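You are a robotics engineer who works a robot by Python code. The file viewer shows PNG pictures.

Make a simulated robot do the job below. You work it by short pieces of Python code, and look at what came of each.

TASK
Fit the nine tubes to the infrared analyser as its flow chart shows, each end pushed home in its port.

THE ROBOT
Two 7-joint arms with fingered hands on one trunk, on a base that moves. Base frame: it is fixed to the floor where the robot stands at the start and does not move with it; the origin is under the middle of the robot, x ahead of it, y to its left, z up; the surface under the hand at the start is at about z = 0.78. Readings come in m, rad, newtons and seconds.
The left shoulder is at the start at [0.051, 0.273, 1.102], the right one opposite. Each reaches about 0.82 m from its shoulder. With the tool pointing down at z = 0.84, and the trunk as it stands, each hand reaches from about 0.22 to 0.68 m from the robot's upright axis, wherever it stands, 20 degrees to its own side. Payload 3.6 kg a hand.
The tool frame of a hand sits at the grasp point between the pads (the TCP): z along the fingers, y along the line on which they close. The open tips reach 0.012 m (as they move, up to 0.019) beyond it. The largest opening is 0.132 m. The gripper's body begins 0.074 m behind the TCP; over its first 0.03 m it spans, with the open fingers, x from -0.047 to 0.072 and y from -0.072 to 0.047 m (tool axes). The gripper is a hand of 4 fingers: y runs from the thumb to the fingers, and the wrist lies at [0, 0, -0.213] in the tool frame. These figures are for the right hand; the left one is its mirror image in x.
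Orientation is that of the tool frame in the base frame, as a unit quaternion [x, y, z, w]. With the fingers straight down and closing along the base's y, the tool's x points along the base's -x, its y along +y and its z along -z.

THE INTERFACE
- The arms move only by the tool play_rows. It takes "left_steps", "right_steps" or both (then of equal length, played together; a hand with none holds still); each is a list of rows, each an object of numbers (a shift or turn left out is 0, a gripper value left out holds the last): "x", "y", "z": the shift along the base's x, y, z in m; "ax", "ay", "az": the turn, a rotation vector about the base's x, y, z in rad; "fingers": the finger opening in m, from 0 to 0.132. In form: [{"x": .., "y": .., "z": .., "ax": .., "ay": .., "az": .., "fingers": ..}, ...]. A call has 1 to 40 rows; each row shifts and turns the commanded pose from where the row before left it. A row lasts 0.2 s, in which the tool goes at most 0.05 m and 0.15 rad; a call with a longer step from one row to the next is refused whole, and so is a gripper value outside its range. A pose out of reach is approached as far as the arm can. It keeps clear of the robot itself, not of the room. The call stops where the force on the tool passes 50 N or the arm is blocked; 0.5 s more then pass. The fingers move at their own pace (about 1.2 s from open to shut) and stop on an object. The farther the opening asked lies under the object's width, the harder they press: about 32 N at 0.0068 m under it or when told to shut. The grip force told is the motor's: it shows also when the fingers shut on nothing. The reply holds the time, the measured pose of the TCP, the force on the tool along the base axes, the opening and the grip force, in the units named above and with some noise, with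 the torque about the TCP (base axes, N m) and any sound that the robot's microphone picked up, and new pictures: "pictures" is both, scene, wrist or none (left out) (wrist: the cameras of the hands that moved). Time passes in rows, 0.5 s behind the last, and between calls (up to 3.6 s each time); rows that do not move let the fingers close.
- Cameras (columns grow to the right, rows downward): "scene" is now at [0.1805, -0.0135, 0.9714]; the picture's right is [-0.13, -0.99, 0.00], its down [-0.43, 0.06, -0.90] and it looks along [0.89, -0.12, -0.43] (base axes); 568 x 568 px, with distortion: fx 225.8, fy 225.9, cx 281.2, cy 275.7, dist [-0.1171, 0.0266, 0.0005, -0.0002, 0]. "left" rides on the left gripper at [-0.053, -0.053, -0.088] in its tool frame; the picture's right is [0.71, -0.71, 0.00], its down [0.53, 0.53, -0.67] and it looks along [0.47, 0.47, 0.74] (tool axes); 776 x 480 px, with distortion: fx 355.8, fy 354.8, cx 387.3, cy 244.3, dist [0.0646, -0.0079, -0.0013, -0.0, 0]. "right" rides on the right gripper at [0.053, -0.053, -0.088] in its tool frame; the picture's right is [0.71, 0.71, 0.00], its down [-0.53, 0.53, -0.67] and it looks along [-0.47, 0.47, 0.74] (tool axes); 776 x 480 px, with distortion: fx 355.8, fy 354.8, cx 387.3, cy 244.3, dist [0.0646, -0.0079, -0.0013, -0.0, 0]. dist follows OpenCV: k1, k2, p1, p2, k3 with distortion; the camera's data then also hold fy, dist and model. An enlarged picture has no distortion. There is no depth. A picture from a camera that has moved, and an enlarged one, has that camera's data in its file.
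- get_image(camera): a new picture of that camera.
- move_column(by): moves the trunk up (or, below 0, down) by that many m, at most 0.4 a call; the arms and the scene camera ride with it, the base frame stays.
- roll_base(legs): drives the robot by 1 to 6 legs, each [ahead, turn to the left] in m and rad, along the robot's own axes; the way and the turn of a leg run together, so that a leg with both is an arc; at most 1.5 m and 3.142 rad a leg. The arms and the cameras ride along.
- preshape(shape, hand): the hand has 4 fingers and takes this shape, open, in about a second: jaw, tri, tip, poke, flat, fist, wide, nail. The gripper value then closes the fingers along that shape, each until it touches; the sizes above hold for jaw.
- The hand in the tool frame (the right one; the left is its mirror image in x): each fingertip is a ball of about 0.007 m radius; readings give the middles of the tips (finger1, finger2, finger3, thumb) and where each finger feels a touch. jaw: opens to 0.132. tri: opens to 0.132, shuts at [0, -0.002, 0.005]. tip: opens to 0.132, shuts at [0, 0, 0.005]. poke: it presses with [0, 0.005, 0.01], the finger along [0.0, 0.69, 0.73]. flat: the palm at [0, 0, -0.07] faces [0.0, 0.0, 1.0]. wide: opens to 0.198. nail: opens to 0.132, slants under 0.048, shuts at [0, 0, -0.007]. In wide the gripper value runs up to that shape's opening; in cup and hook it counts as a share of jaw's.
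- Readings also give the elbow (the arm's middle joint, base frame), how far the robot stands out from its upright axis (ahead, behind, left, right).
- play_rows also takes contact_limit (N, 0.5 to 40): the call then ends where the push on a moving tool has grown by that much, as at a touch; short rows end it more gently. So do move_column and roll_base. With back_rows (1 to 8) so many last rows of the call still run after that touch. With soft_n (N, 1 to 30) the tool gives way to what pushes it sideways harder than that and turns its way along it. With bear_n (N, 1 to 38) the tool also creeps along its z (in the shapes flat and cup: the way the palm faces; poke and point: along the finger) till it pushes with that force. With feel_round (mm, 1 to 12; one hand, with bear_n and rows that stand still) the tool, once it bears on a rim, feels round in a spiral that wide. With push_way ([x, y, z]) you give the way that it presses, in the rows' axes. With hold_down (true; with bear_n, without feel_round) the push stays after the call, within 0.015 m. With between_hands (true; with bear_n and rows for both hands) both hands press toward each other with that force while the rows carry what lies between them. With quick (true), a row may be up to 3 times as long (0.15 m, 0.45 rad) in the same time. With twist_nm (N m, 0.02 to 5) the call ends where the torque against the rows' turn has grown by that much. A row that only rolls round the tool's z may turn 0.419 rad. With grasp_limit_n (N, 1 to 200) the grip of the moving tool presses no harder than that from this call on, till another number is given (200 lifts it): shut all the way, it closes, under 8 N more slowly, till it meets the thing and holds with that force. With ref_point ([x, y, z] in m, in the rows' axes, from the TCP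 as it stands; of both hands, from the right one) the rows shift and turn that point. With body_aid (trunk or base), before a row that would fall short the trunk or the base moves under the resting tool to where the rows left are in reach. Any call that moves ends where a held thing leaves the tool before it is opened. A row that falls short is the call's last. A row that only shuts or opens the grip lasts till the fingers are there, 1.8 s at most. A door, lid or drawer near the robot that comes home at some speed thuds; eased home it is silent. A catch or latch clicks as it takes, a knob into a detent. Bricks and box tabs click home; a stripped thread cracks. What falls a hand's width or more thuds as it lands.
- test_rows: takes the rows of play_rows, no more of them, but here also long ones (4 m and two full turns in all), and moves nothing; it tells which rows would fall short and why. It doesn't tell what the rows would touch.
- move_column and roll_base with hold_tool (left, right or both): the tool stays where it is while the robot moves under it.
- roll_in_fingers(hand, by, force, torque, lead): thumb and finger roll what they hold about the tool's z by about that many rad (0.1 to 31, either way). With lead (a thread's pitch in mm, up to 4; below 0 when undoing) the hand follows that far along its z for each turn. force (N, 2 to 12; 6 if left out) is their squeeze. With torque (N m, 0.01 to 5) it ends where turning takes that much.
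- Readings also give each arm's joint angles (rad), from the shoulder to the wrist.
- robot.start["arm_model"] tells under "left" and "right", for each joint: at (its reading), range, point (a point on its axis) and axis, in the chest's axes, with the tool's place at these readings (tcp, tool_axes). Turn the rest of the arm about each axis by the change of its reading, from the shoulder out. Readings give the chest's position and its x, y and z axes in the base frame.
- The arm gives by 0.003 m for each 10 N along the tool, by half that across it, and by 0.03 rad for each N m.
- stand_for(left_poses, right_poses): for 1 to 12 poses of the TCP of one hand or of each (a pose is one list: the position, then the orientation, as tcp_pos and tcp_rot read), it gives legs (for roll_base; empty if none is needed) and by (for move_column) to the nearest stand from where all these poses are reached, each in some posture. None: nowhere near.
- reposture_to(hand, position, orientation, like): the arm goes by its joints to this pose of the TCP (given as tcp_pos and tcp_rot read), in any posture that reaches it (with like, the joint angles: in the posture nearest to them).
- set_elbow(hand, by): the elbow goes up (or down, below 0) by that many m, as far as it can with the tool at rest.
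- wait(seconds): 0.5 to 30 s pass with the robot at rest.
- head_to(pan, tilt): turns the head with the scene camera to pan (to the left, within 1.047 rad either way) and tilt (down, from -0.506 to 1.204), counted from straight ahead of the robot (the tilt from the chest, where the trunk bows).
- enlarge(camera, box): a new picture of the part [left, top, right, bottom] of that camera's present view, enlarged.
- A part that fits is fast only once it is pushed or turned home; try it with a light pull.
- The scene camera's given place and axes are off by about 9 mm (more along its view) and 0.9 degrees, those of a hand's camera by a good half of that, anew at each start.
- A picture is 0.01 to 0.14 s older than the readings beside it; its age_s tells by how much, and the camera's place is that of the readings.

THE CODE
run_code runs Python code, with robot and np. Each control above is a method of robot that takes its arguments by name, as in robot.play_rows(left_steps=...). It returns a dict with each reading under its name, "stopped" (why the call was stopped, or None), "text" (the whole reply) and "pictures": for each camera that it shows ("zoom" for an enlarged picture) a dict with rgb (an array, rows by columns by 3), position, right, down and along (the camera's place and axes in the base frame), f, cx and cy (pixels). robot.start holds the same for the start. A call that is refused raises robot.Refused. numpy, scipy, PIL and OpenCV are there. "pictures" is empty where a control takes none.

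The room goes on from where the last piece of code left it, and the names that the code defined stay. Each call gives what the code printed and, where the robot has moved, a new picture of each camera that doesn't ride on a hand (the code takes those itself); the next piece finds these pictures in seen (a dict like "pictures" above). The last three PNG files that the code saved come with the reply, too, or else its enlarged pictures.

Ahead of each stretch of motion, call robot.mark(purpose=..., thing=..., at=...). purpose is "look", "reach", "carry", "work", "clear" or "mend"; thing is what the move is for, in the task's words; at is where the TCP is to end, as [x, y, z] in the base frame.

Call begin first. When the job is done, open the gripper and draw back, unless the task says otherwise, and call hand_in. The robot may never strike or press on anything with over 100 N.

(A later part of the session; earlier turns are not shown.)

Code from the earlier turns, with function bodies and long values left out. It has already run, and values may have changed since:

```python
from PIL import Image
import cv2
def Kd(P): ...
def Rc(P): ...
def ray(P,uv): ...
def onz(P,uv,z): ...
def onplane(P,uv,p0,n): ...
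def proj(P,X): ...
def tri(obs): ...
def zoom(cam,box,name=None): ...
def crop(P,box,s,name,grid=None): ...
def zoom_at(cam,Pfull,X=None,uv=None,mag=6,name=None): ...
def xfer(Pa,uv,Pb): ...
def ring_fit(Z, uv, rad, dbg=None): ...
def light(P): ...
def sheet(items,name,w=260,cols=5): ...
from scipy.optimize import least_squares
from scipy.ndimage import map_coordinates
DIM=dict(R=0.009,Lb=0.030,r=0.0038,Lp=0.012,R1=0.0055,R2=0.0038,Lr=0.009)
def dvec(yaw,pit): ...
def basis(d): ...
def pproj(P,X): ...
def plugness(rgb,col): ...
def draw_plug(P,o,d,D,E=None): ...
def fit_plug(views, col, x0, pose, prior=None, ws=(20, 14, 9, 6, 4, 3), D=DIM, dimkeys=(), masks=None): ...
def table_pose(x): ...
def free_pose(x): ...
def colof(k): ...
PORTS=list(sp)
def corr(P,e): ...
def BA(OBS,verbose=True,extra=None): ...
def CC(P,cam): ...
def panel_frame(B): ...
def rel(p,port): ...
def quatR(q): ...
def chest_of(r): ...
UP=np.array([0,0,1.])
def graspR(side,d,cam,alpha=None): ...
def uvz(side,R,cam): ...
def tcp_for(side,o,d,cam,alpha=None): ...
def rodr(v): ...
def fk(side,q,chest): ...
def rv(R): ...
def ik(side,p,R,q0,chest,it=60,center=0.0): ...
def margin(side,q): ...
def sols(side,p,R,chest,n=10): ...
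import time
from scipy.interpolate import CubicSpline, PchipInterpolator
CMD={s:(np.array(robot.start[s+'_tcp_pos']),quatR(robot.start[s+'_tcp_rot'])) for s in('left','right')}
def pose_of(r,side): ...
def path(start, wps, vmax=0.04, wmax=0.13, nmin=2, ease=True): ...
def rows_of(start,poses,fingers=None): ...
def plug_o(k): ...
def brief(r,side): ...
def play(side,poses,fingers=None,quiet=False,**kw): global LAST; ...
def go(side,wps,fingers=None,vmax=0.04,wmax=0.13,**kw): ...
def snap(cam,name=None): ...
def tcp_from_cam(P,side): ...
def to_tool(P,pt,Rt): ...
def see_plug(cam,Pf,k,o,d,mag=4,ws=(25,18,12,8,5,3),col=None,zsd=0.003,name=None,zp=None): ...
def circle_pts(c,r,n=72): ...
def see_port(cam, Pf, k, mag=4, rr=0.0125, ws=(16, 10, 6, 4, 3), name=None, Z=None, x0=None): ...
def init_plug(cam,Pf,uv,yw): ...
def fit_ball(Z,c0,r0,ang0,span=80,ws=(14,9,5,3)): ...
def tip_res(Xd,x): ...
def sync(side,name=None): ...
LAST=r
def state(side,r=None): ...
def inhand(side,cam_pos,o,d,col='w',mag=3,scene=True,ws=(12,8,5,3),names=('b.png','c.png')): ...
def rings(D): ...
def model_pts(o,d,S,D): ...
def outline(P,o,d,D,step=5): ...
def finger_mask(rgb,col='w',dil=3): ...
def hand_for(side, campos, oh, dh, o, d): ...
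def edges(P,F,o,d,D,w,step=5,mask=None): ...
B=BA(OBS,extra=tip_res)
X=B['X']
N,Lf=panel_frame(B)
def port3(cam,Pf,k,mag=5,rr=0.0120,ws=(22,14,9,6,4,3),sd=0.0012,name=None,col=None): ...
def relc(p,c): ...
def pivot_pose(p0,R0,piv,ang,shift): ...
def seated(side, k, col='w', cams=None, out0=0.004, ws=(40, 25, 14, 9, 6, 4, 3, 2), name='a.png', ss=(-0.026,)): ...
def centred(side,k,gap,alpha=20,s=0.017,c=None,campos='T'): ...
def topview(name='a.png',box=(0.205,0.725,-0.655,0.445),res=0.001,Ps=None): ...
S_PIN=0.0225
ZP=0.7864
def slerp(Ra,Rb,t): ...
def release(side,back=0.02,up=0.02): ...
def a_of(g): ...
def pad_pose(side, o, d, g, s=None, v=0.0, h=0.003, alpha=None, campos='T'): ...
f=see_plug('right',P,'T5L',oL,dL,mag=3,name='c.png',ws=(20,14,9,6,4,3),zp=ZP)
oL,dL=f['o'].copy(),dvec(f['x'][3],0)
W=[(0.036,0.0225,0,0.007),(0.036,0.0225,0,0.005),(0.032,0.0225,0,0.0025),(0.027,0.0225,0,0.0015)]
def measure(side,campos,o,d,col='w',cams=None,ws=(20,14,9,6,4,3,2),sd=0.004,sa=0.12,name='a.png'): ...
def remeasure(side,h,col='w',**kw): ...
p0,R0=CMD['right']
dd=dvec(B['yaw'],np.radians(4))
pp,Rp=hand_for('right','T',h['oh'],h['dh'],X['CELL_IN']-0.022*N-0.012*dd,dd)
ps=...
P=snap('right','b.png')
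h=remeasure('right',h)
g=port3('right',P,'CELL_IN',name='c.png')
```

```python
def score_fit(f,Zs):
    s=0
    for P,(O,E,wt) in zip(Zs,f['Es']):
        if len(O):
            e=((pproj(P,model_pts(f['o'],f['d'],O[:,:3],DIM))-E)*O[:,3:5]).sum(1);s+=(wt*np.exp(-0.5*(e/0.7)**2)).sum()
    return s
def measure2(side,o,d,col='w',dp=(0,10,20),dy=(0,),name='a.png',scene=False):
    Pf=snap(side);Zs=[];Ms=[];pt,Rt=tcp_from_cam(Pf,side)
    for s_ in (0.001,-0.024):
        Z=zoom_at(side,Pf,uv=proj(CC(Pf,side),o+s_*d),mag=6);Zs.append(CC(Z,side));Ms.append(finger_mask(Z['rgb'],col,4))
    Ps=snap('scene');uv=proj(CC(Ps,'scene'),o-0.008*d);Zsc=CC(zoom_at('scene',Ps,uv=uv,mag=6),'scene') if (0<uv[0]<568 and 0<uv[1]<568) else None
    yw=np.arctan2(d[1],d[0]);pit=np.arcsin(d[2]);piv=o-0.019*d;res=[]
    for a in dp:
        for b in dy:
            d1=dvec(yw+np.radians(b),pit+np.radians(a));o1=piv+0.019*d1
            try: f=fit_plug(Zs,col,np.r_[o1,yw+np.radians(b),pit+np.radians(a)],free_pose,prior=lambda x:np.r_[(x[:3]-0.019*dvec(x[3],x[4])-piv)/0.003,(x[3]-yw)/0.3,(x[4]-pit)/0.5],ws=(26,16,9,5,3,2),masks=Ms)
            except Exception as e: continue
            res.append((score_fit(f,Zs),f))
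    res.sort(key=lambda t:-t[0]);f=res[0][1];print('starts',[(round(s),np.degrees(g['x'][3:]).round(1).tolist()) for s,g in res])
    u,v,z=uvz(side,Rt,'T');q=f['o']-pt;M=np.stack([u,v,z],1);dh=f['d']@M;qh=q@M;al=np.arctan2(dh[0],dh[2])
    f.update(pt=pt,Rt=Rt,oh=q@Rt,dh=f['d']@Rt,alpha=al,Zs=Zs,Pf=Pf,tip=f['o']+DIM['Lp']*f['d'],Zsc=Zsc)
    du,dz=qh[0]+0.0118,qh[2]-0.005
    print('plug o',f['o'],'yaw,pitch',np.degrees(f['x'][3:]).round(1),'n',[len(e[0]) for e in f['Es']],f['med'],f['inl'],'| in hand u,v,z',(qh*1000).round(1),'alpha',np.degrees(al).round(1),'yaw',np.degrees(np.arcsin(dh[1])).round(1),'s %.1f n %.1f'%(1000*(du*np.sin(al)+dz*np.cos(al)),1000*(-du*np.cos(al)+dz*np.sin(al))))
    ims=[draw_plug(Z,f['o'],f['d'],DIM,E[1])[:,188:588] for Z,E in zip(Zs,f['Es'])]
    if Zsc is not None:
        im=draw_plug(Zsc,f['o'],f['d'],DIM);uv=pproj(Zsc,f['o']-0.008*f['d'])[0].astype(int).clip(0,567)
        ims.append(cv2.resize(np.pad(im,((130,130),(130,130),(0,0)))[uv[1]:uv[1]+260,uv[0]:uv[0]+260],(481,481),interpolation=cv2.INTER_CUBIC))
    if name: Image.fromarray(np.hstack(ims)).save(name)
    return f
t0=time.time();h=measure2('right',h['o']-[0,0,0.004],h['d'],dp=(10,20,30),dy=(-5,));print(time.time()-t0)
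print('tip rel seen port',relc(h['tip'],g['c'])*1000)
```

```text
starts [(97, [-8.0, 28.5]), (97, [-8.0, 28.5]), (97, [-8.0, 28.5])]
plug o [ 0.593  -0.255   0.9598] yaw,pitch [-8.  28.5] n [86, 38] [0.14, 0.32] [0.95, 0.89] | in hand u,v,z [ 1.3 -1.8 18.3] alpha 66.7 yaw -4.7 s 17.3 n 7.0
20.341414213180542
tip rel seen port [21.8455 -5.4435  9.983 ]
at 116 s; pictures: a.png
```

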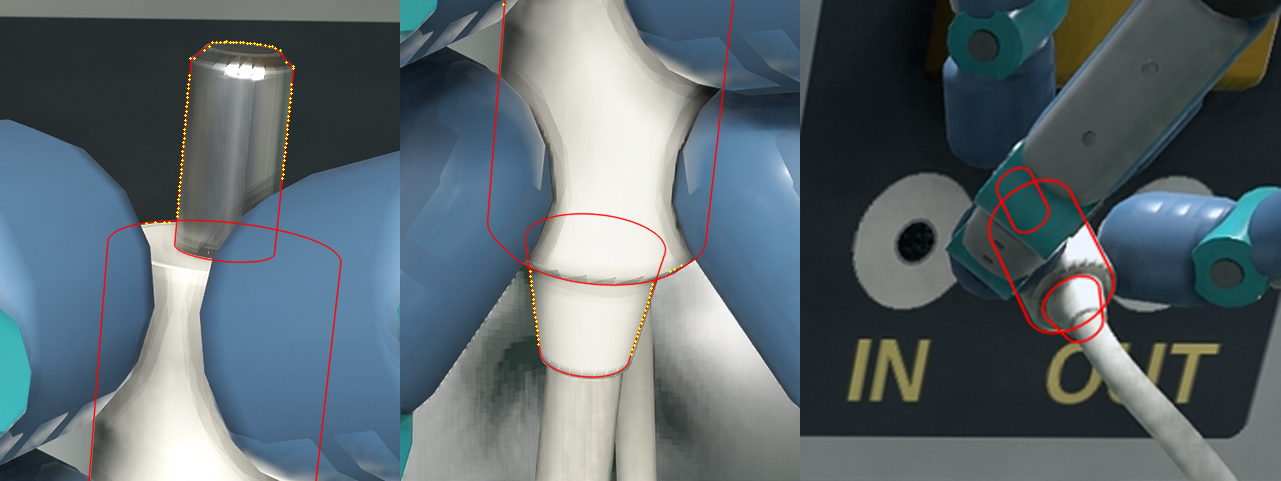

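```python
P=sync('right');p0,R0=CMD['right']
oS,dS=np.array([0.497,0.043,ZP]),dvec(np.radians(88),0)
pS,RS=pad_pose('right',oS,dS,0.017,s=0.018,h=0.012)
robot.mark(purpose='mend',thing='white tube, end for CELL IN',at=pS.tolist())
ps=path(CMD['right'],[(p0-0.03*N+[0,0.02,-0.003],slerp(R0,RS,0.08)),(np.array([0.505,-0.09,0.90]),slerp(R0,RS,0.55)),(pS+[0,-0.003,0.02],RS),(pS,RS)],vmax=0.03,wmax=0.12)
print(len(ps),robot.test_rows(right_steps=rows_of(CMD['right'],ps))['text'])
r=play('right',ps);state('right')
P=snap('right','b.png');pt,Rt=tcp_from_cam(P,'right')
h=measure2('right',pt+Rt@h['oh'],Rt@h['dh'],dp=(-20,-5),dy=(0,))
```

```text
sync right err(mm) [ 1.6 -3.2 -0.7] rot(mrad) [-2. -4.  1.]
16 every row is in reach
right fingertips at the last pose, as now bent (base frame): [[0.503, 0.035, 0.815], [0.507, 0.024, 0.8], [0.486, 0.025, 0.802], [0.486, 0.038, 0.817]]
t=122.2 right pos [0.495  0.0286 0.8108] err(mm) [-1.5 -0.4  0.2] rot err [-1. -2.  1.] F [0.0, 0.4, -0.5] gap 0.0219 grip 0.1 | stopped: None
right_ft_force: [0.0, 0.4, -0.5]
right_torque: [-0.01, 0.02, 0.0]
right_finger_gap: 0.0219
right_gripper_force: 0.1
right_fingertips: [[0.0088, -0.0007, 0.0022], [-0.0009, 0.011, 0.0017], [-0.0096, 0.0003, 0.002], [0.0003, -0.0129, 0.0032]]
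starts [(7, [96.3, 20.7]), (7, [96.2, 20.8])]
plug o [0.4918 0.0458 0.7991] yaw,pitch [96.3 20.7] n [0, 9] [9.0, 0.21] [0.0, 1.0] | in hand u,v,z [ 0.3  3.2 20.2] alpha 61.0 yaw 7.8 s 17.9 n 7.4
at 123 s; pictures: scene, b.png, a.png
```

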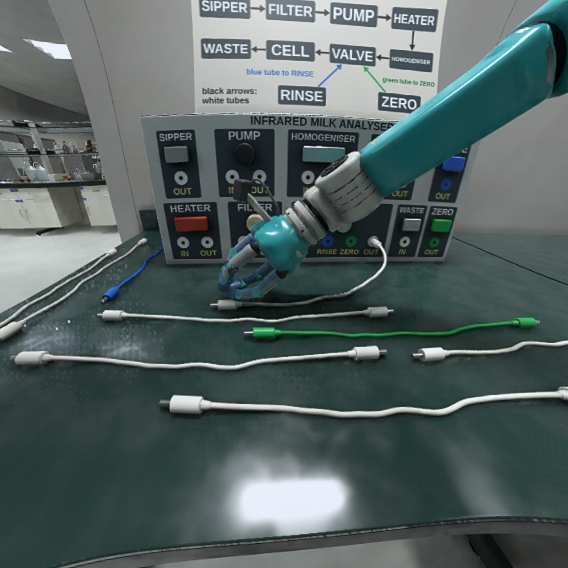

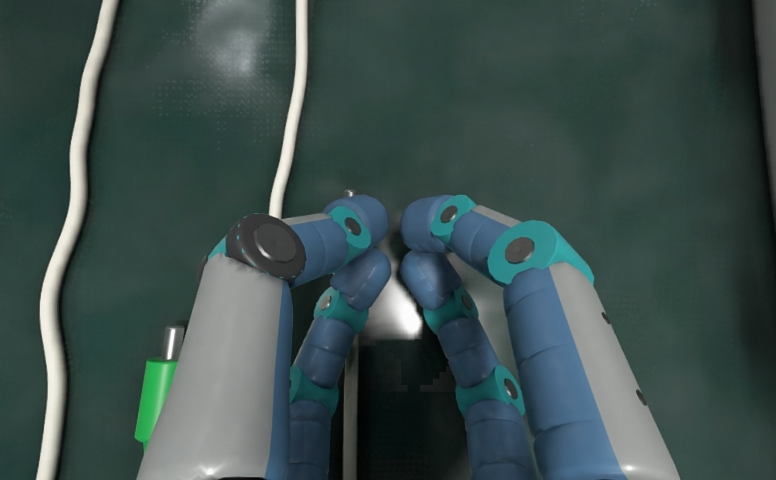

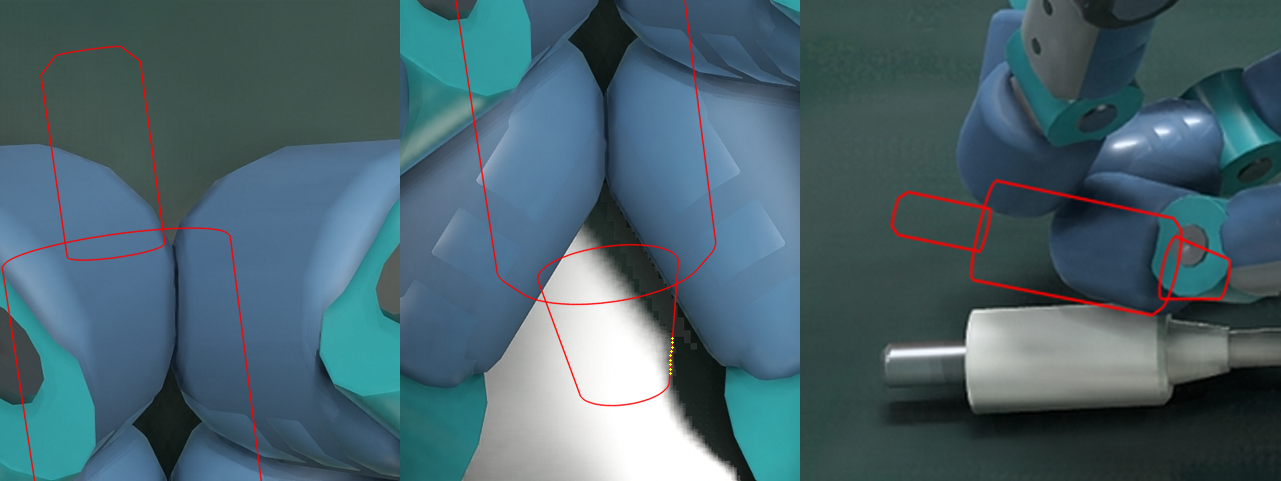

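```python
Ps=snap('scene')
f=see_plug('scene',Ps,'T5L',*init_plug('scene',Ps,(225,304.5),np.radians(89)),mag=6,name='b.png',ws=(20,14,9,6,4,3),zsd=0.001,zp=ZP)
oL,dL=f['o'].copy(),dvec(f['x'][3],0);oL[2]=ZP
P=sync('right');p0,R0=CMD['right']
pA,RA=pad_pose('right',oL,dL,0.036,h=0.012)
r=play('right',[(p0+[0,0,0.007],R0),(0.5*(p0+pA)+[0,0,0.007],slerp(R0,RA,0.5)),(pA+[0,0,0.003],RA),(pA,RA)],fingers=0.036)
P=sync('right')
f=see_plug('right',P,'T5L',oL,dL,mag=3,name='c.png',ws=(20,14,9,6,4,3),zp=ZP,zsd=0.01)
```

```text
T5L o [0.4781 0.0467 0.7867] yaw,pitch [88.5 -0.2] [0.16] [0.88] moved(mm) [-1.2 -3.9  0.4]
sync right err(mm) [-2.1  1.1  1.2] rot(mrad) [-0. -1. -2.]
t=124.0 right pos [0.4796 0.0314 0.8159] err(mm) [ 1.8 -1.1  0.1] rot err [-2.  0.  2.] F [-0.7, 0.0, 0.3] gap 0.0358 grip 0.0 | stopped: None
sync right err(mm) [2.  0.2 0.2] rot(mrad) [-0.  1.  2.]
T5L o [0.4789 0.0482 0.7857] yaw,pitch [88.9  0.3] [0.13] [0.79] moved(mm) [ 0.8  1.6 -0.7]
at 124 s; pictures: scene, b.png, c.png
```

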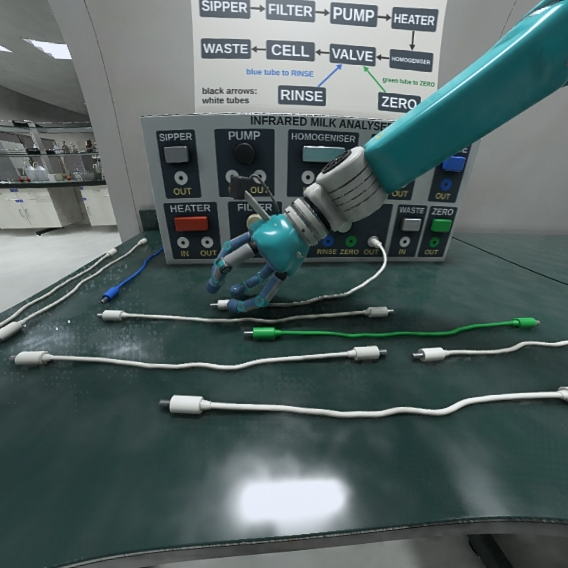

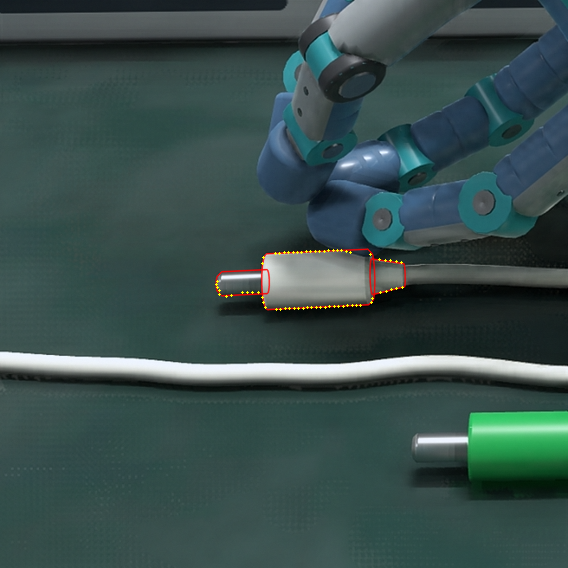

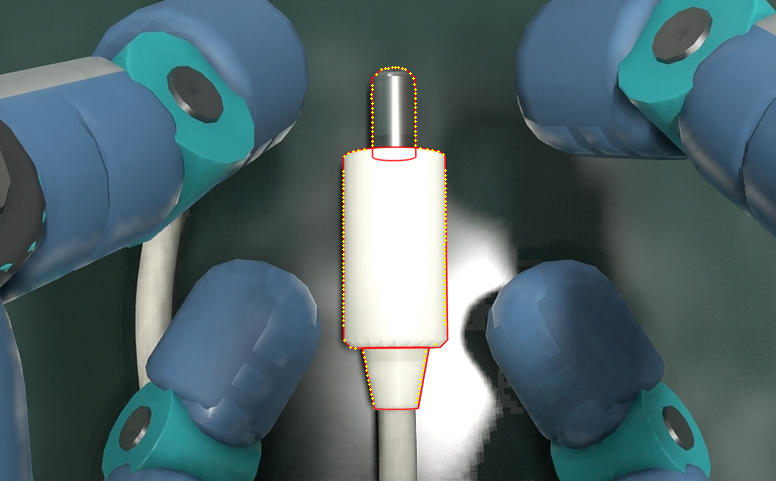

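```python
oL,dL=f['o'].copy(),dvec(f['x'][3],0);oL[2]=ZP-0.0003
W=[(0.034,0.034,0.006),(0.030,0.030,0.003),(0.026,0.026,0.0015),(0.022,0.022,0.0008),(0.018,0.019,0.0003),(0.0,0.017,0.0)]
ps=[pad_pose('right',oL,dL,gp,0.0225,0,h_) for g,gp,h_ in W];ps.append(ps[-1])
r=play('right',ps,fingers=[w[0] for w in W]+[0.0],grasp_limit_n=5);state('right')
h=measure2('right',oL,dL,dp=(0,))
```

```text
t=130.5 right pos [0.4774 0.0284 0.7984] err(mm) [-1.2 -1.4  0.1] rot err [-2. -3. -3.] F [-0.6, 0.5, 4.0] gap 0.0247 grip 5.2 | stopped: None
    right_touch: [-, [-0.0037, 0.013, 0.004], [-0.0135, 0.0038, 0.0042], -]
right_ft_force: [-0.6, 0.5, 4.0]
right_torque: [-0.05, -0.05, -0.03]
right_finger_gap: 0.0247
right_gripper_force: 5.2
right_fingertips: [[0.013, 0.0, 0.0028], [0.0, 0.0162, 0.003], [-0.0154, 0.0, 0.0041], [-0.0001, -0.0148, 0.0028]]
right_touch: [-, [-0.0037, 0.013, 0.004], [-0.0135, 0.0038, 0.0042], -]
starts [(51, [89.4, -1.6])]
plug o [0.4786 0.046  0.7904] yaw,pitch [89.4 -1.6] n [51, 44] [0.76, 0.68] [0.84, 0.91] | in hand u,v,z [ 2.4  0.2 19.3] alpha 38.4 yaw 0.9 s 20.1 n -2.2
at 133 s; pictures: scene, a.png
```

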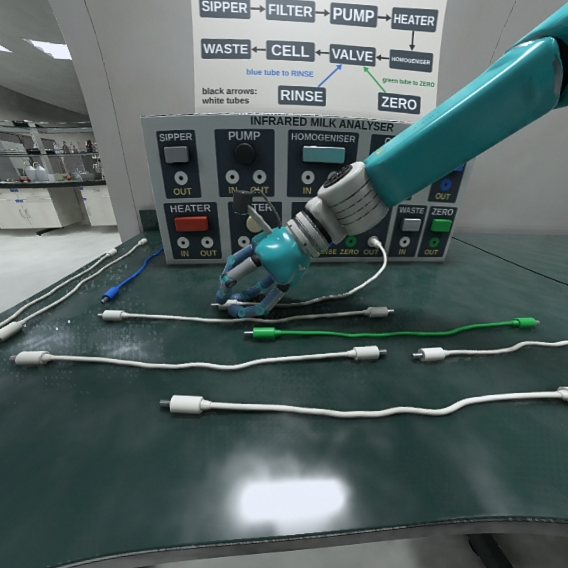

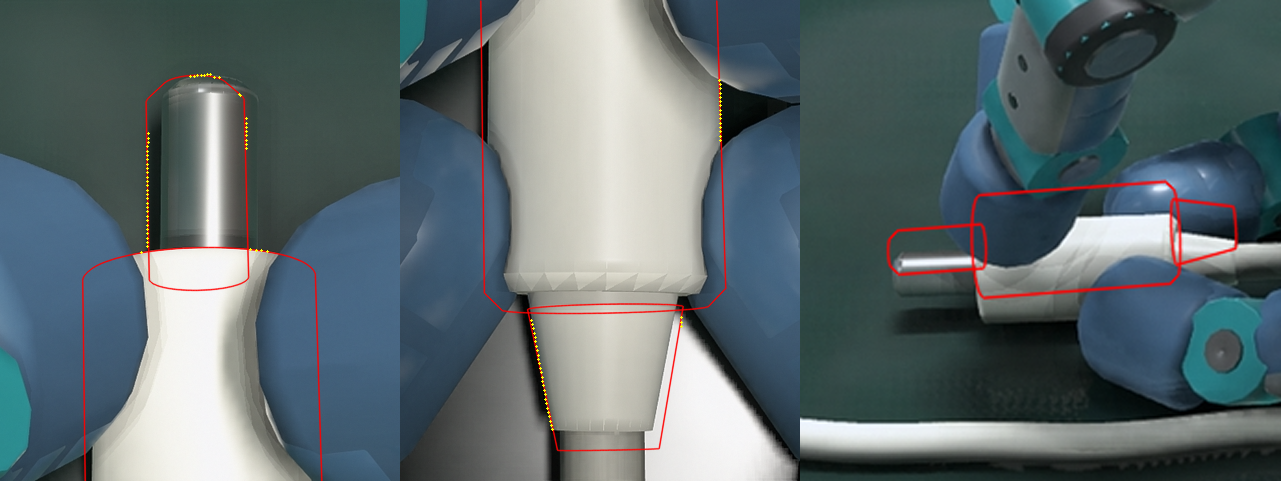

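```python
def beta(side,r=None):
    r=r or LAST;T=np.array(r[side+'_fingertips'],float);C=r.get(side+'_touch');out=[]
    sg=1 if side=='right' else -1;u=np.array([sg,-1,0])/2**.5
    if C is None: print('no touch');return
    for i,c in enumerate(C):
        if isinstance(c,(list,tuple,np.ndarray)) and len(c)==3: c=np.array(c,float);out.append((i,'tip u,z',round(T[i]@u*1000,1),round(T[i][2]*1000,1),'touch',round(c@u*1000,1),round(c[2]*1000,1)))
    print(out)
print(LAST.get('right_touch'));beta('right')
p0,R0=CMD['right']
r=play('right',[(p0-UP*a,R0) for a in(0.0013,0.0025,0.0025)],contact_limit=9);state('right');beta('right')
P=snap('right');print(tcp_from_cam(P,'right')[0])
Z=zoom_at('right',P,uv=(395,255),mag=3,name='b.png');Ps=snap('scene');Zs=zoom_at('scene',Ps,uv=(232,298),mag=6,name='c.png')
```

```text
[None, [-0.0037, 0.013, 0.004], [-0.0135, 0.0038, 0.0042], None]
[(1, 'tip u,z', np.float64(-11.5), np.float64(3.0), 'touch', np.float64(-11.8), np.float64(4.0)), (2, 'tip u,z', np.float64(-10.9), np.float64(4.1), 'touch', np.float64(-12.2), np.float64(4.2))]
t=135.8 right pos [0.4776 0.0283 0.7981] err(mm) [-1.  -1.5  2.3] rot err [-3. -2. -6.] F [0.2, 1.4, 8.4] gap 0.0247 grip 5.1 | stopped: None
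    right_touch: [-, [-0.0039, 0.014, 0.0037], [-0.0132, 0.0032, 0.0039], -]
right_ft_force: [0.2, 1.4, 8.4]
right_torque: [-0.12, -0.04, 0.01]
right_finger_gap: 0.0247
right_gripper_force: 5.1
right_fingertips: [[0.013, 0.0, 0.0028], [0.0, 0.0162, 0.003], [-0.0157, 0.0004, 0.0036], [-0.0001, -0.0148, 0.0028]]
right_touch: [-, [-0.0039, 0.014, 0.0037], [-0.0132, 0.0032, 0.0039], -]
[(1, 'tip u,z', np.float64(-11.5), np.float64(3.0), 'touch', np.float64(-12.7), np.float64(3.7)), (2, 'tip u,z', np.float64(-11.4), np.float64(3.6), 'touch', np.float64(-11.6), np.float64(3.9))]
[0.4786 0.0296 0.8007]
at 138 s; pictures: scene, b.png, c.png
```

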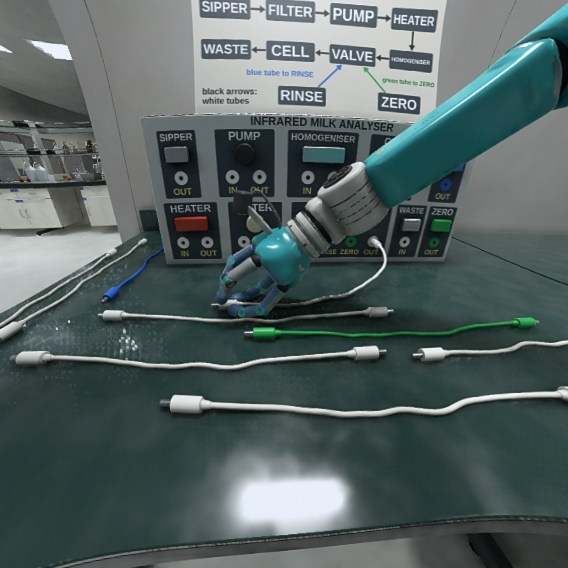

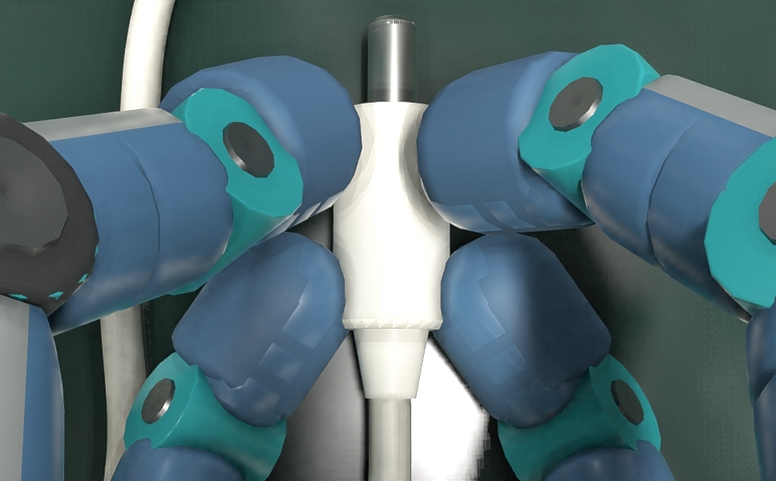

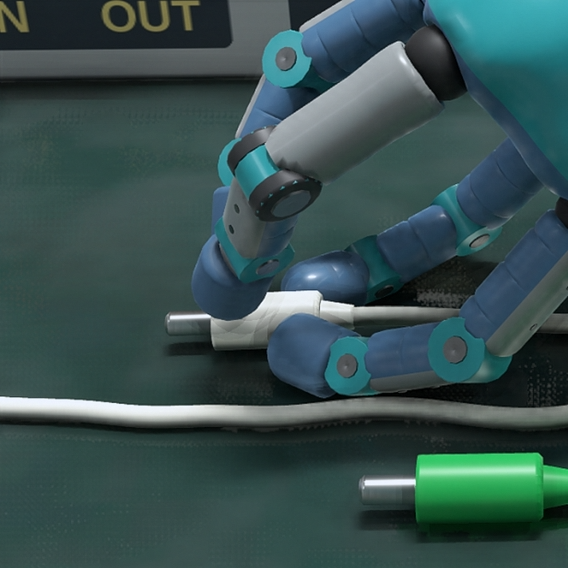

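```python
def hand_for(side,oh,dh,o,d,roll=0.):
    u,v,z=uvz(side,np.eye(3),'T');vv=v-(v@dh)*dh;vv/=np.linalg.norm(vv);A=np.stack([dh,vv,np.cross(dh,vv)],1)
    w=np.cross(UP,d);w/=np.linalg.norm(w);Bm=np.stack([d,w,np.cross(d,w)],1);R=rodr(np.array(d)*roll)@Bm@A.T
    return np.array(o)-R@oh,R
def in_hand(side,u_,z_,al):
    u,v,z=uvz(side,np.eye(3),'T');return u*u_+z*z_,u*np.sin(al)+z*np.cos(al)
def plug_path(side,oh,dh,keys,**kw):
    # keys: (o, yaw deg, pitch deg, roll deg); densified so that the plug, not the TCP, follows the line
    K=np.array([np.r_[k[0],k[1:]] for k in keys],float);seg=np.maximum(np.linalg.norm(np.diff(K[:,:3],axis=0),axis=1)/0.03,np.linalg.norm(np.diff(K[:,3:],axis=0),axis=1)/7)+1e-6
    T=np.r_[0,np.cumsum(seg)];S=PchipInterpolator(T,K)(np.linspace(0,T[-1],int(T[-1]*1.5)+3))[1:]
    return path(CMD[side],[hand_for(side,oh,dh,s[:3],dvec(np.radians(s[3]),np.radians(s[4])),np.radians(s[5])) for s in S],**kw)
oh,dh=in_hand('right',0.0015,0.0205,np.radians(40))
p0,R0=CMD['right'];CMD['right']=(np.array([0.4781,0.029,0.7967]),R0)
o0=CMD['right'][0]+R0@oh;yN=np.degrees(B['yaw']);oT=X['CELL_IN']-0.034*N
keys=[(o0,89,0,0),(o0+[0,0,0.014],88,0,2),(o0+[0.002,-0.006,0.03],82,0,27),(o0+[0.005,-0.02,0.052],72,0,56),(o0+[0.012,-0.05,0.085],60,0,85),(np.array([0.52,-0.14,0.93]),38,0,90),(oT-0.02*N+[0,0.02,-0.002],5,0,90),(oT,yN,0,90)]
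ps=plug_path('right',oh,dh,keys,vmax=0.035,wmax=0.135)
def clear_report(side,ps,q0=None):
    q=np.array(LAST[side+'_joint angles']) if q0 is None else q0;ch=chest_of(LAST);W=np.array([p-0.213*R[:,2] for p,R in ps]);Pm=np.array([p-0.08*R[:,2] for p,R in ps])
    Cm=np.array([p+0.084*uvz(side,R,'T')[0]-0.098*R[:,2] for p,R in ps]);dist=lambda A:(X['V_IN']-A)@N
    print('n',len(ps),'wrist min z %.3f, min to panel %.3f | palm min z %.3f | cam min z %.3f, to panel %.3f'%(W[:,2].min(),dist(W).min(),Pm[:,2].min(),Cm[:,2].min(),dist(Cm).min()))
    print(robot.test_rows(**{side+'_steps':rows_of(CMD[side],ps[:40])})['text'].split('\n')[0][:600])
clear_report('right',ps)
robot.mark(purpose='carry',thing='white tube, end for CELL IN',at=ps[-1][0].tolist())
r=play('right',ps,grasp_limit_n=7);state('right');beta('right')
P=snap('right','b.png');pt,Rt=tcp_from_cam(P,'right')
```

```text
n 23 wrist min z 0.882, min to panel 0.083 | palm min z 0.864 | cam min z 0.881, to panel 0.043
every row is in reach
t=146.2 right pos [ 0.5752 -0.2631  0.9526] err(mm) [ 0.2 -1.7 -1.6] rot err [-3. -0.  5.] F [0.2, 0.5, -0.1] gap 0.0246 grip 6.8 | stopped: None
    right_touch: [-, [-0.0042, 0.0131, 0.0042], [-0.0135, 0.0038, 0.0046], -]
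right_ft_force: [0.2, 0.5, -0.1]
right_torque: [-0.04, -0.04, -0.01]
right_finger_gap: 0.0246
right_gripper_force: 6.8
right_fingertips: [[0.0094, 0.0004, -0.0008], [0.0, 0.0162, 0.003], [-0.0159, 0.0002, 0.0026], [0.0006, -0.0121, 0.0018]]
right_touch: [-, [-0.0042, 0.0131, 0.0042], [-0.0135, 0.0038, 0.0046], -]
[(1, 'tip u,z', np.float64(-11.5), np.float64(3.0), 'touch', np.float64(-12.2), np.float64(4.2)), (2, 'tip u,z', np.float64(-11.4), np.float64(2.6), 'touch', np.float64(-12.2), np.float64(4.6))]
at 147 s; pictures: scene, b.png
```

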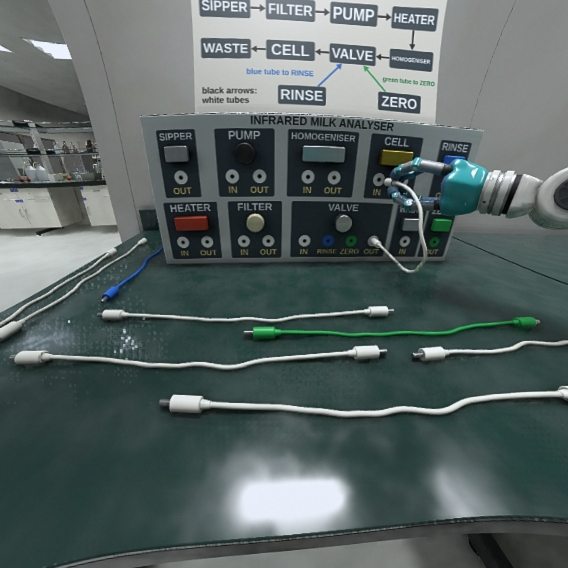

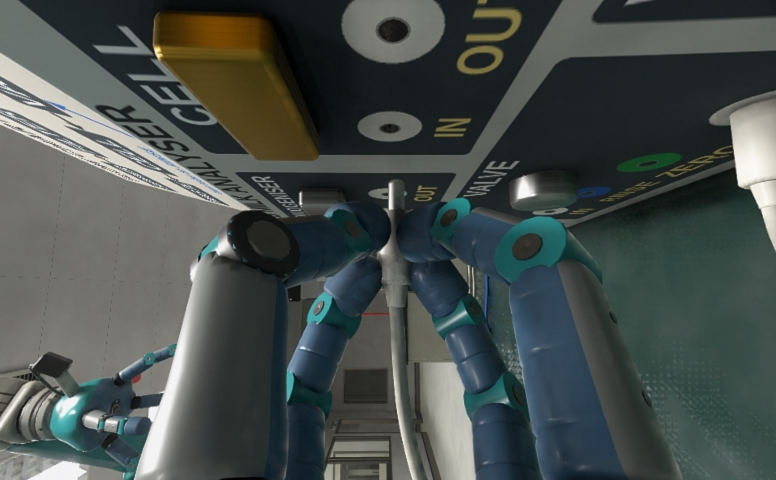

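```python
def ring_edges(Zc,F,c,rr,w):
    uv=pproj(Zc,circle_pts(c,rr,120)[0]);t=np.roll(uv,-1,0)-np.roll(uv,1,0);n=np.c_[t[:,1],-t[:,0]];n/=np.linalg.norm(n,axis=1)[:,None];Hh,Ww=F.shape
    if ((uv-uv.mean(0))*n).sum()<0:n=-n
    ts=np.arange(-w-1,w+1.01,0.5);Xs=uv[:,None]+ts[None,:,None]*n[:,None];pb=map_coordinates(F,[Xs[...,1],Xs[...,0]],order=1,mode='nearest');g=-(pb[:,6:]-pb[:,:-6])/3;tm=ts[3:-3]
    i=np.clip((g*np.exp(-0.5*(tm/(1.2*w))**2)).argmax(1),1,len(tm)-2);kk=np.arange(len(i));a,b,cc=g[kk,i-1],g[kk,i],g[kk,i+1]
    E=uv+(tm[i]+0.5*np.clip(0.5*(a-cc)/np.minimum(a-2*b+cc,-1e-6),-1,1))[:,None]*n;ok=(b>1.5)&(uv[:,0]>3)&(uv[:,0]<Ww-4)&(uv[:,1]>3)&(uv[:,1]<Hh-4)
    return E,n,ok
def pcol(k): return 'b' if 'RINSE' in k else 'g' if 'ZERO' in k else 'w'
RR=0.01208
def cam_offset(cam,Pf,ks,sd=0.0012,mag=None):
    # shift of the panel as this picture sees it (reading noise), from the rings ks
    Pc=CC(Pf,cam);V=[];H_,W_=Pf['rgb'].shape[:2]
    for k in ks:
        q=(X[k]-Pc['position'])@Rc(Pc)
        if q[2]<0.04: continue
        uv=proj(Pc,X[k])
        if not(15<uv[0]<W_-15 and 10<uv[1]<H_-10): continue
        Z=zoom_at(cam,Pf,uv=uv,mag=6 if cam=='scene' else min(5,max(2.5,q[2]/0.03)));V.append((k,CC(Z,cam),plugness(Z['rgb'],pcol(k))[0],finger_mask(Z['rgb'],'b' if pcol(k)=='b' else 'w',3)))
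    x=np.zeros(3)
    if not V: return x,[]
    for w in ((8,5,3,2) if cam=='scene' else (26,16,9,6,4,3)):
        Es=[ring_edges(Z,F,X[k]+x,RR,w) for k,Z,F,M in V];sc=max(1.0,w/5)
        def er(x): return [((pproj(Z,circle_pts(X[k]+x,RR,120)[0])-E)*n).sum(1)[ok] for (k,Z,F,M),(E,n,ok) in zip(V,Es)]
        def res(x): e=np.concatenate(er(x));return np.r_[0.5*np.sign(e)*sc*np.sqrt(np.log1p((e/sc)**2)),x/sd]
        x=least_squares(res,x,x_scale=1e-3).x
    ims=[]
    for (k,Z,F,M),(E,n,ok),e in zip(V,Es,er(x)):
        im=Z['rgb'].copy();cv2.polylines(im,[np.round(pproj(Z,circle_pts(X[k]+x,RR)[0])*8).astype(np.int32)],True,(255,0,0),1,cv2.LINE_AA,3)
        for q in E[ok][np.abs(e)<1.5]: cv2.circle(im,(int(round(q[0])),int(round(q[1]))),1,(255,255,0),-1)
        ims.append((k,im))
    print(' ',cam,'panel seen off (out,left,up)',(np.array([-x@N,x@Lf,x[2]])*1000).round(2),'inliers',{v[0]:int((np.abs(e)<1.5).sum()) for v,e in zip(V,er(x))})
    return x,ims
def shifted(P,x): Q=dict(P);Q['position']=np.array(P['position'])-x;return Q
FILLED={'V_OUT'}
def near_ports(k,n=3): return [k]+sorted([q for q in PORTS if q!=k and q not in FILLED],key=lambda q:np.linalg.norm(X[q]-X[k]))[:n-1]
def align(side,k,oh,dh,col='w',starts=((0,0),),use_scene=True,name='a.png',name2='b.png',ws=(24,15,9,5,3,2),hk=None,sk=None):
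    Pf=snap(side);xo,ims=cam_offset(side,Pf,hk or near_ports(k,2));pt,Rt=tcp_from_cam(Pf,side);pt=pt-xo
    o,d=pt+Rt@oh,Rt@dh;Zs=[];Ms=[];Pc=shifted(CC(Pf,side),xo)
    for s_ in (0.001,-0.024):
        Z=zoom_at(side,Pf,uv=proj(Pc,o+s_*d),mag=6);Zs.append(shifted(CC(Z,side),xo));Ms.append(finger_mask(Z['rgb'],col,4))
    Ps=snap('scene');xs,ims2=cam_offset('scene',Ps,sk or near_ports(k,4)[1:],sd=0.0005);Z=zoom_at('scene',Ps,uv=proj(CC(Ps,'scene'),o-0.008*d),mag=6);Zsc=shifted(CC(Z,'scene'),xs)
    if use_scene: Zs.append(Zsc);Ms.append(finger_mask(Z['rgb'],col,1))
    u,v,z=uvz(side,Rt,'T');piv=o-0.02*d;res=[]
    for a,b in starts:
        d1=rodr(-v*np.radians(a))@rodr(np.cross(d,v)*np.radians(b))@d;yw=np.arctan2(d1[1],d1[0]);pit=np.arcsin(d1[2])
        try: f=fit_plug(Zs,col,np.r_[piv+0.02*d1,yw,pit],free_pose,prior=lambda x:np.r_[(x[:3]-0.02*dvec(x[3],x[4])-piv)/0.002,(x[3]-yw)/0.25,(x[4]-pit)/0.25],ws=ws,masks=Ms)
        except Exception as e: print(e);continue
        res.append((score_fit(f,Zs),f))
    res.sort(key=lambda t:-t[0]);f=res[0][1]
    if len(res)>1: print('  starts',[(round(s),np.degrees(g['x'][3:]).round(1).tolist()) for s,g in res])
    q=f['o']-pt;M=np.stack([u,v,z],1);dd=f['d']@M;qh=q@M;al=np.arctan2(dd[0],dd[2]);du,dz=qh[0]+0.0118,qh[2]-0.004
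    f.update(pt=pt,Rt=Rt,oh=q@Rt,dh=f['d']@Rt,alpha=al,tip=f['o']+DIM['Lp']*f['d'],Zs=Zs,Ms=Ms)
    print('  plug yaw,pitch to port',np.degrees(f['x'][3:]-[B['yaw'],0]).round(1),'n',[len(e[0]) for e in f['Es']],f['med'],f['inl'],'| in hand',(qh*1000).round(1),'alpha %.1f yaw %.1f s %.1f n %.1f'%(np.degrees(al),np.degrees(np.arcsin(dd[1])),1000*(du*np.sin(al)+dz*np.cos(al)),1000*(-du*np.cos(al)+dz*np.sin(al))))
    print('  TIP (out,left,up) mm',(rel(f['tip'],k)*1000).round(2))
    out=[draw_plug(Z,f['o'],f['d'],DIM,E[1])[:,188:588] for Z,E in zip(Zs[:2],f['Es'])]
    im=draw_plug(Zsc,f['o'],f['d'],DIM,f['Es'][2][1] if use_scene else None);uv=pproj(Zsc,f['o']-0.008*f['d'])[0].astype(int).clip(0,567)
    out.append(cv2.resize(np.pad(im,((110,110),(110,110),(0,0)))[uv[1]:uv[1]+220,uv[0]:uv[0]+220],(481,481),interpolation=cv2.INTER_CUBIC))
    if name: Image.fromarray(np.hstack(out)).save(name)
    if name2 and ims: sheet(ims,name2,w=420,cols=3)
    CMD[side]=(pt,Rt)
    return f
t0=time.time();h=align('right','CELL_IN',oh,dh,starts=((0,0),(6,0)));print(time.time()-t0)
```

```text
right panel seen off (out,left,up) [0.82 0.73 1.89] inliers {'CELL_IN': 113, 'CELL_OUT': 79}
  scene panel seen off (out,left,up) [0.23 0.03 0.11] inliers {'CELL_OUT': 53, 'HOM_OUT': 120, 'V_ZERO': 120}
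  starts [(124, [-1.5, -0.4]), (124, [-1.5, -0.4])]
  plug yaw,pitch to port [ 2.  -0.4] n [91, 56, 18] [0.31, 0.19, 0.63] [0.9, 0.98, 0.89] | in hand [ 1.4 -0.3 21.7] alpha 38.2 yaw -0.5 s 22.1 n 0.5
  TIP (out,left,up) mm [21.45 -1.43 -2.44]
37.134583950042725
at 154 s; pictures: a.png, b.png
```

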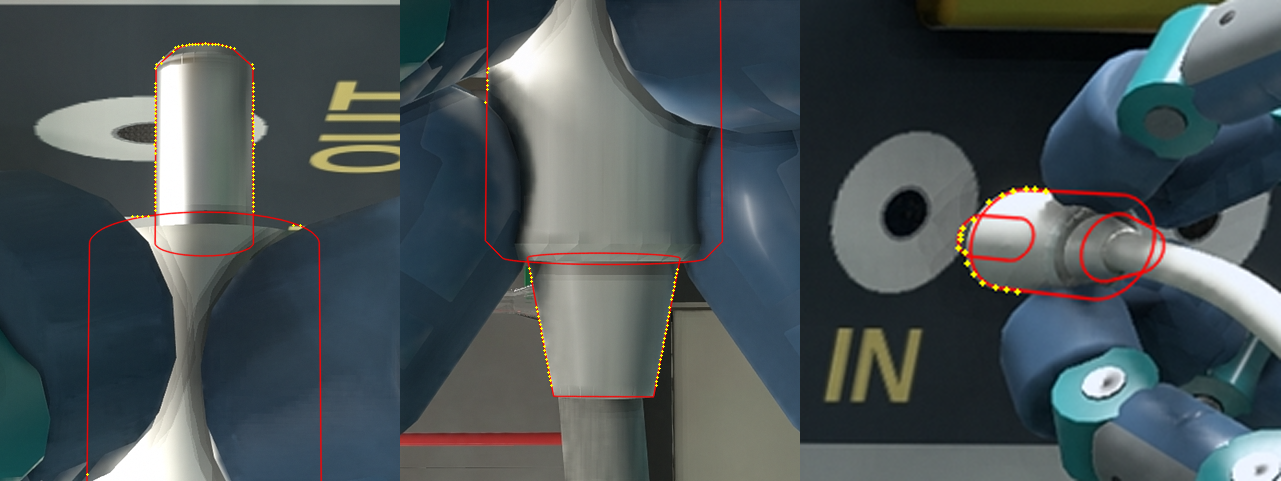

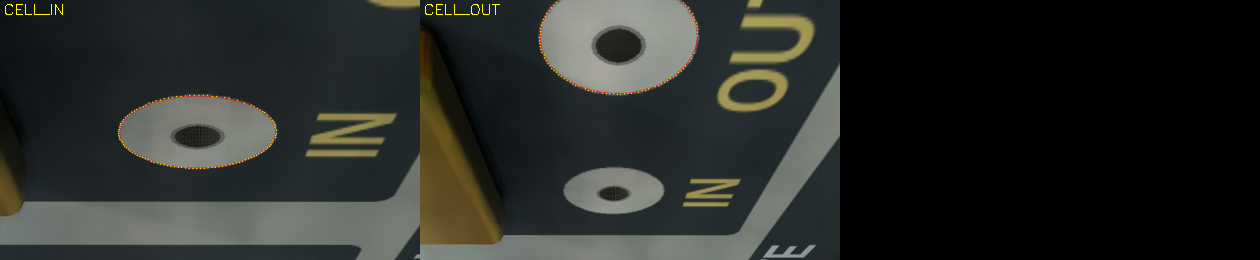

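```python
def feed(side,k,h,depth=0.009,lim=2.5,bias=(0,0)):
    p0,R0=CMD[side];dl=X[k]+bias[0]*Lf+bias[1]*UP-h['tip'];ax=dl@N;lat=dl-ax*N
    ss=[s for s in np.arange(ax-0.003,0.0045,-0.0045)][::-1]+[ax-0.001]+list(np.arange(ax+0.0012,ax+depth+1e-4,0.0026))
    ps=[(p0+N*s+lat*min(1,s/max(1e-4,(ax-0.006))),R0) for s in ss]
    robot.mark(purpose='work',thing='tube end into '+k.replace('V_','VALVE ').replace('_',' '),at=(p0+dl+0.012*N).tolist())
    r=play(side,ps,contact_limit=lim);pt,Rt=tcp_from_cam(snap(side),side);pm=0.5*(pt+pose_of(r,side)[0])
    h['home']=p0+dl+0.012*N;print('  pin depth by travel: %.1f mm'%(((pm-p0)@N-ax)*1000));return r
r=feed('right','CELL_IN',h,bias=(0.0003,0));beta('right')
P=snap('right');Z=zoom_at('right',P,uv=(395,235),mag=3,name='b.png');Ps=snap('scene');Zs=zoom_at('scene',Ps,uv=(388,180),mag=6,name='c.png')
```

```text
t=156.2 right pos [ 0.6055 -0.2617  0.9545] err(mm) [ 0.5  2.6 -0.1] rot err [1. 1. 1.] F [-0.8, 0.3, 0.0] gap 0.0246 grip 7.2 | stopped: None
    right_touch: [-, [-0.0043, 0.013, 0.0041], [-0.0128, 0.0047, 0.0035], -]
  pin depth by travel: 9.4 mm
[(1, 'tip u,z', np.float64(-11.5), np.float64(3.0), 'touch', np.float64(-12.2), np.float64(4.1)), (2, 'tip u,z', np.float64(-11.4), np.float64(2.6), 'touch', np.float64(-12.4), np.float64(3.5))]
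at 159 s; pictures: scene, b.png, c.png
```

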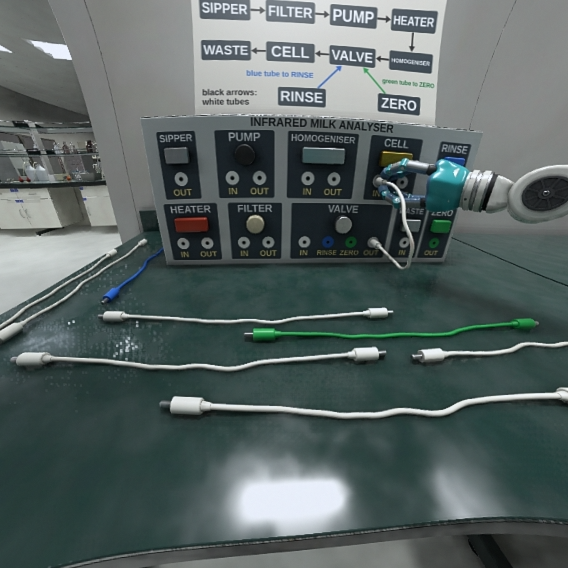

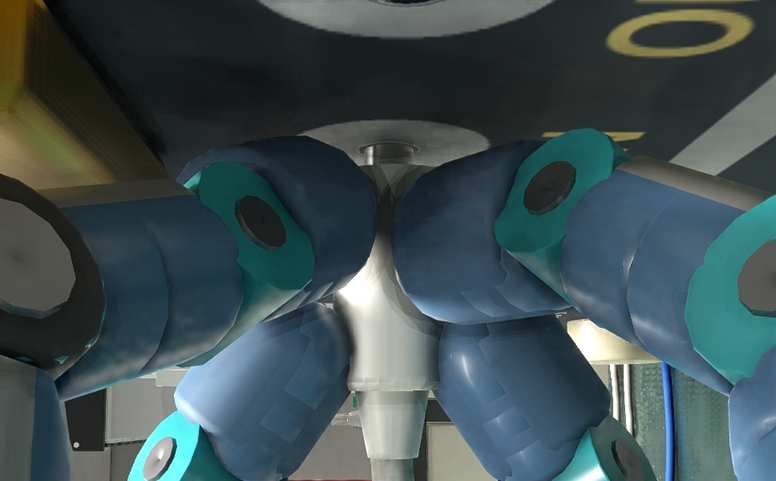

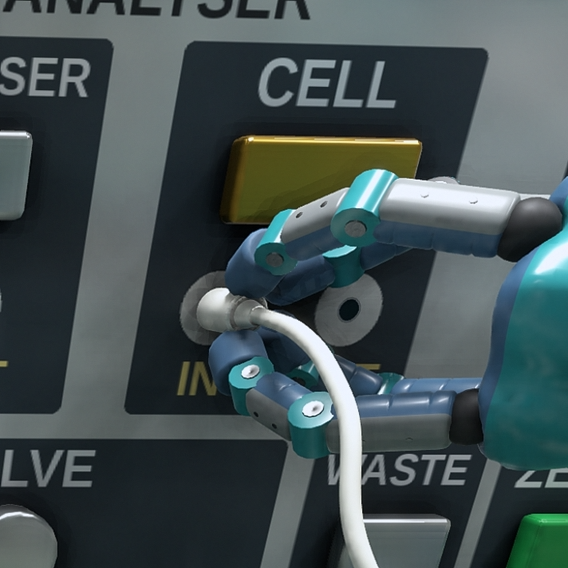

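```python
def push(side,dist=0.0048,lim=9,n=3):
    p0,R0=CMD[side];r=play(side,[(p0+N*dist*(i+1)/n,R0) for i in range(n)],contact_limit=lim)
    ok='snap' in str(r.get('heard',''));print('  SNAP' if ok else '  no snap');return ok
ok=push('right');beta('right')
P=snap('right');Z=zoom_at('right',P,uv=(370,225),mag=2.4,name='b.png');Ps=snap('scene');Zs=zoom_at('scene',Ps,uv=(388,180),mag=6,name='c.png')
```

```text
t=162.2 right pos [ 0.6078 -0.2637  0.9564] err(mm) [-2.   0.9  1.8] rot err [-0.  3.  4.] F [-4.3, -3.0, -0.3] gap 0.0247 grip 7.0 | stopped: None
    right_touch: [-, [-0.003, 0.0137, 0.0043], [-0.0124, 0.0022, 0.0042], [0.0009, -0.0379, -0.0176]]
    heard: snap
  SNAP
[(1, 'tip u,z', np.float64(-11.5), np.float64(3.0), 'touch', np.float64(-11.8), np.float64(4.3)), (2, 'tip u,z', np.float64(-11.4), np.float64(2.6), 'touch', np.float64(-10.3), np.float64(4.2)), (3, 'tip u,z', np.float64(9.0), np.float64(1.8), 'touch', np.float64(27.4), np.float64(-17.6))]
at 165 s; pictures: scene, b.png, c.png
```

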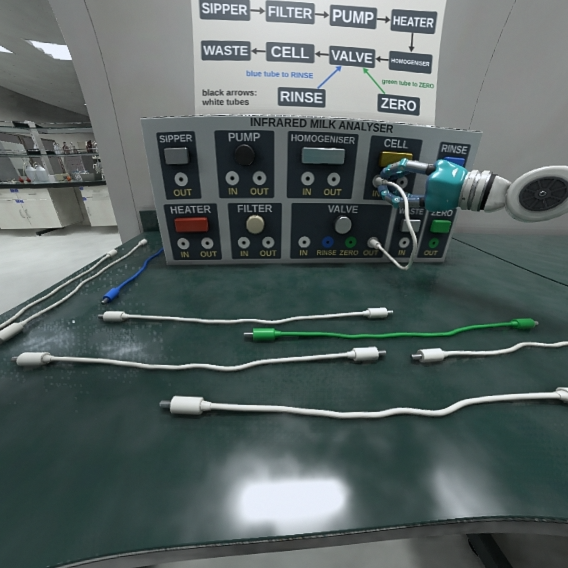

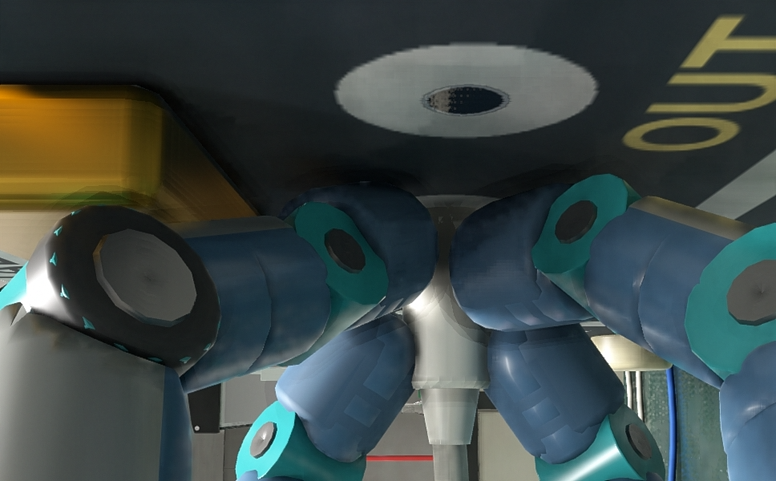

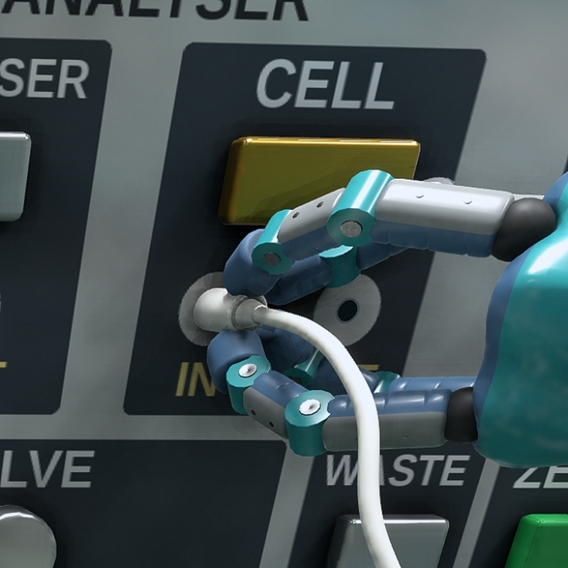

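```python
FILLED.add('CELL_IN');ALPHA=np.radians(37)
def find_plug(k,uv,yaw_deg,name=None,col=None,cam='scene'):
    Ps=snap(cam);best=None
    f=see_plug(cam,Ps,k,*init_plug(cam,Ps,uv,np.radians(yaw_deg)),mag=6,name=name,ws=(20,14,9,6,4,3),zsd=0.0007,zp=ZP,col=col)
    o=f['o'].copy();o[2]=ZP;return o,dvec(f['x'][3],0)
def let_go(side,k,dist=0.035,g=0.033):
    p0,R0=CMD[side];z=R0[:,2];zz=z-(z@N)*N
    ps=[(p0-N*0.003,R0),(p0-N*0.009-zz*0.002,R0),(p0-N*0.018-zz*0.014,R0),(p0-N*dist*0.85-zz*dist,R0)]
    robot.mark(purpose='clear',thing='tube end in '+k.replace('V_','VALVE ').replace('_',' '),at=ps[-1][0].tolist())
    return play(side,ps,fingers=[g,g,g+0.003,g+0.003],grasp_limit_n=5)
def transit(side,vias,goal,g=0.036,label='',**kw):
    p0,R0=CMD[side];wps=[(np.array(v[0],float),slerp(R0,goal[1],v[1]) if np.isscalar(v[1]) else v[1]) for v in vias]+[goal]
    ps=path(CMD[side],wps,**kw);clear_report(side,ps);return ps
oP,dP=find_plug('T4R',(381,312),-95,name='b.png')
r=let_go('right','CELL_IN')
hov=pad_pose('right',oP,dP,0.036,h=0.02)
ps=transit('right',[((0.50,-0.325,0.965),0.12),((0.435,-0.26,0.93),0.55),(hov[0]+[0,0,0.035],0.95)],hov)
```

```text
T4R o [ 0.4355 -0.1921  0.7862] yaw,pitch [-93.   -0.3] [0.15] [0.99] moved(mm) [-0.8  7.6 -0. ]
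t=168.8 right pos [ 0.5781 -0.283   0.9558] err(mm) [-0.6  2.3  1.1] rot err [-0.  2.  1.] F [-0.3, -0.1, 0.4] gap 0.0361 grip 0.1 | stopped: None
n 19 wrist min z 0.952, min to panel 0.196 | palm min z 0.872 | cam min z 0.950, to panel 0.085
right hand would fall short: row 7, 8, 9 (row 7: joint 4 at its end (1 is at the shoulder); short by 0.013 m and 0.087 rad; another posture of the arm reaches the last pose; with body_aid the robot looks for a place from which the rows are in reach)
at 169 s; pictures: scene, b.png
```

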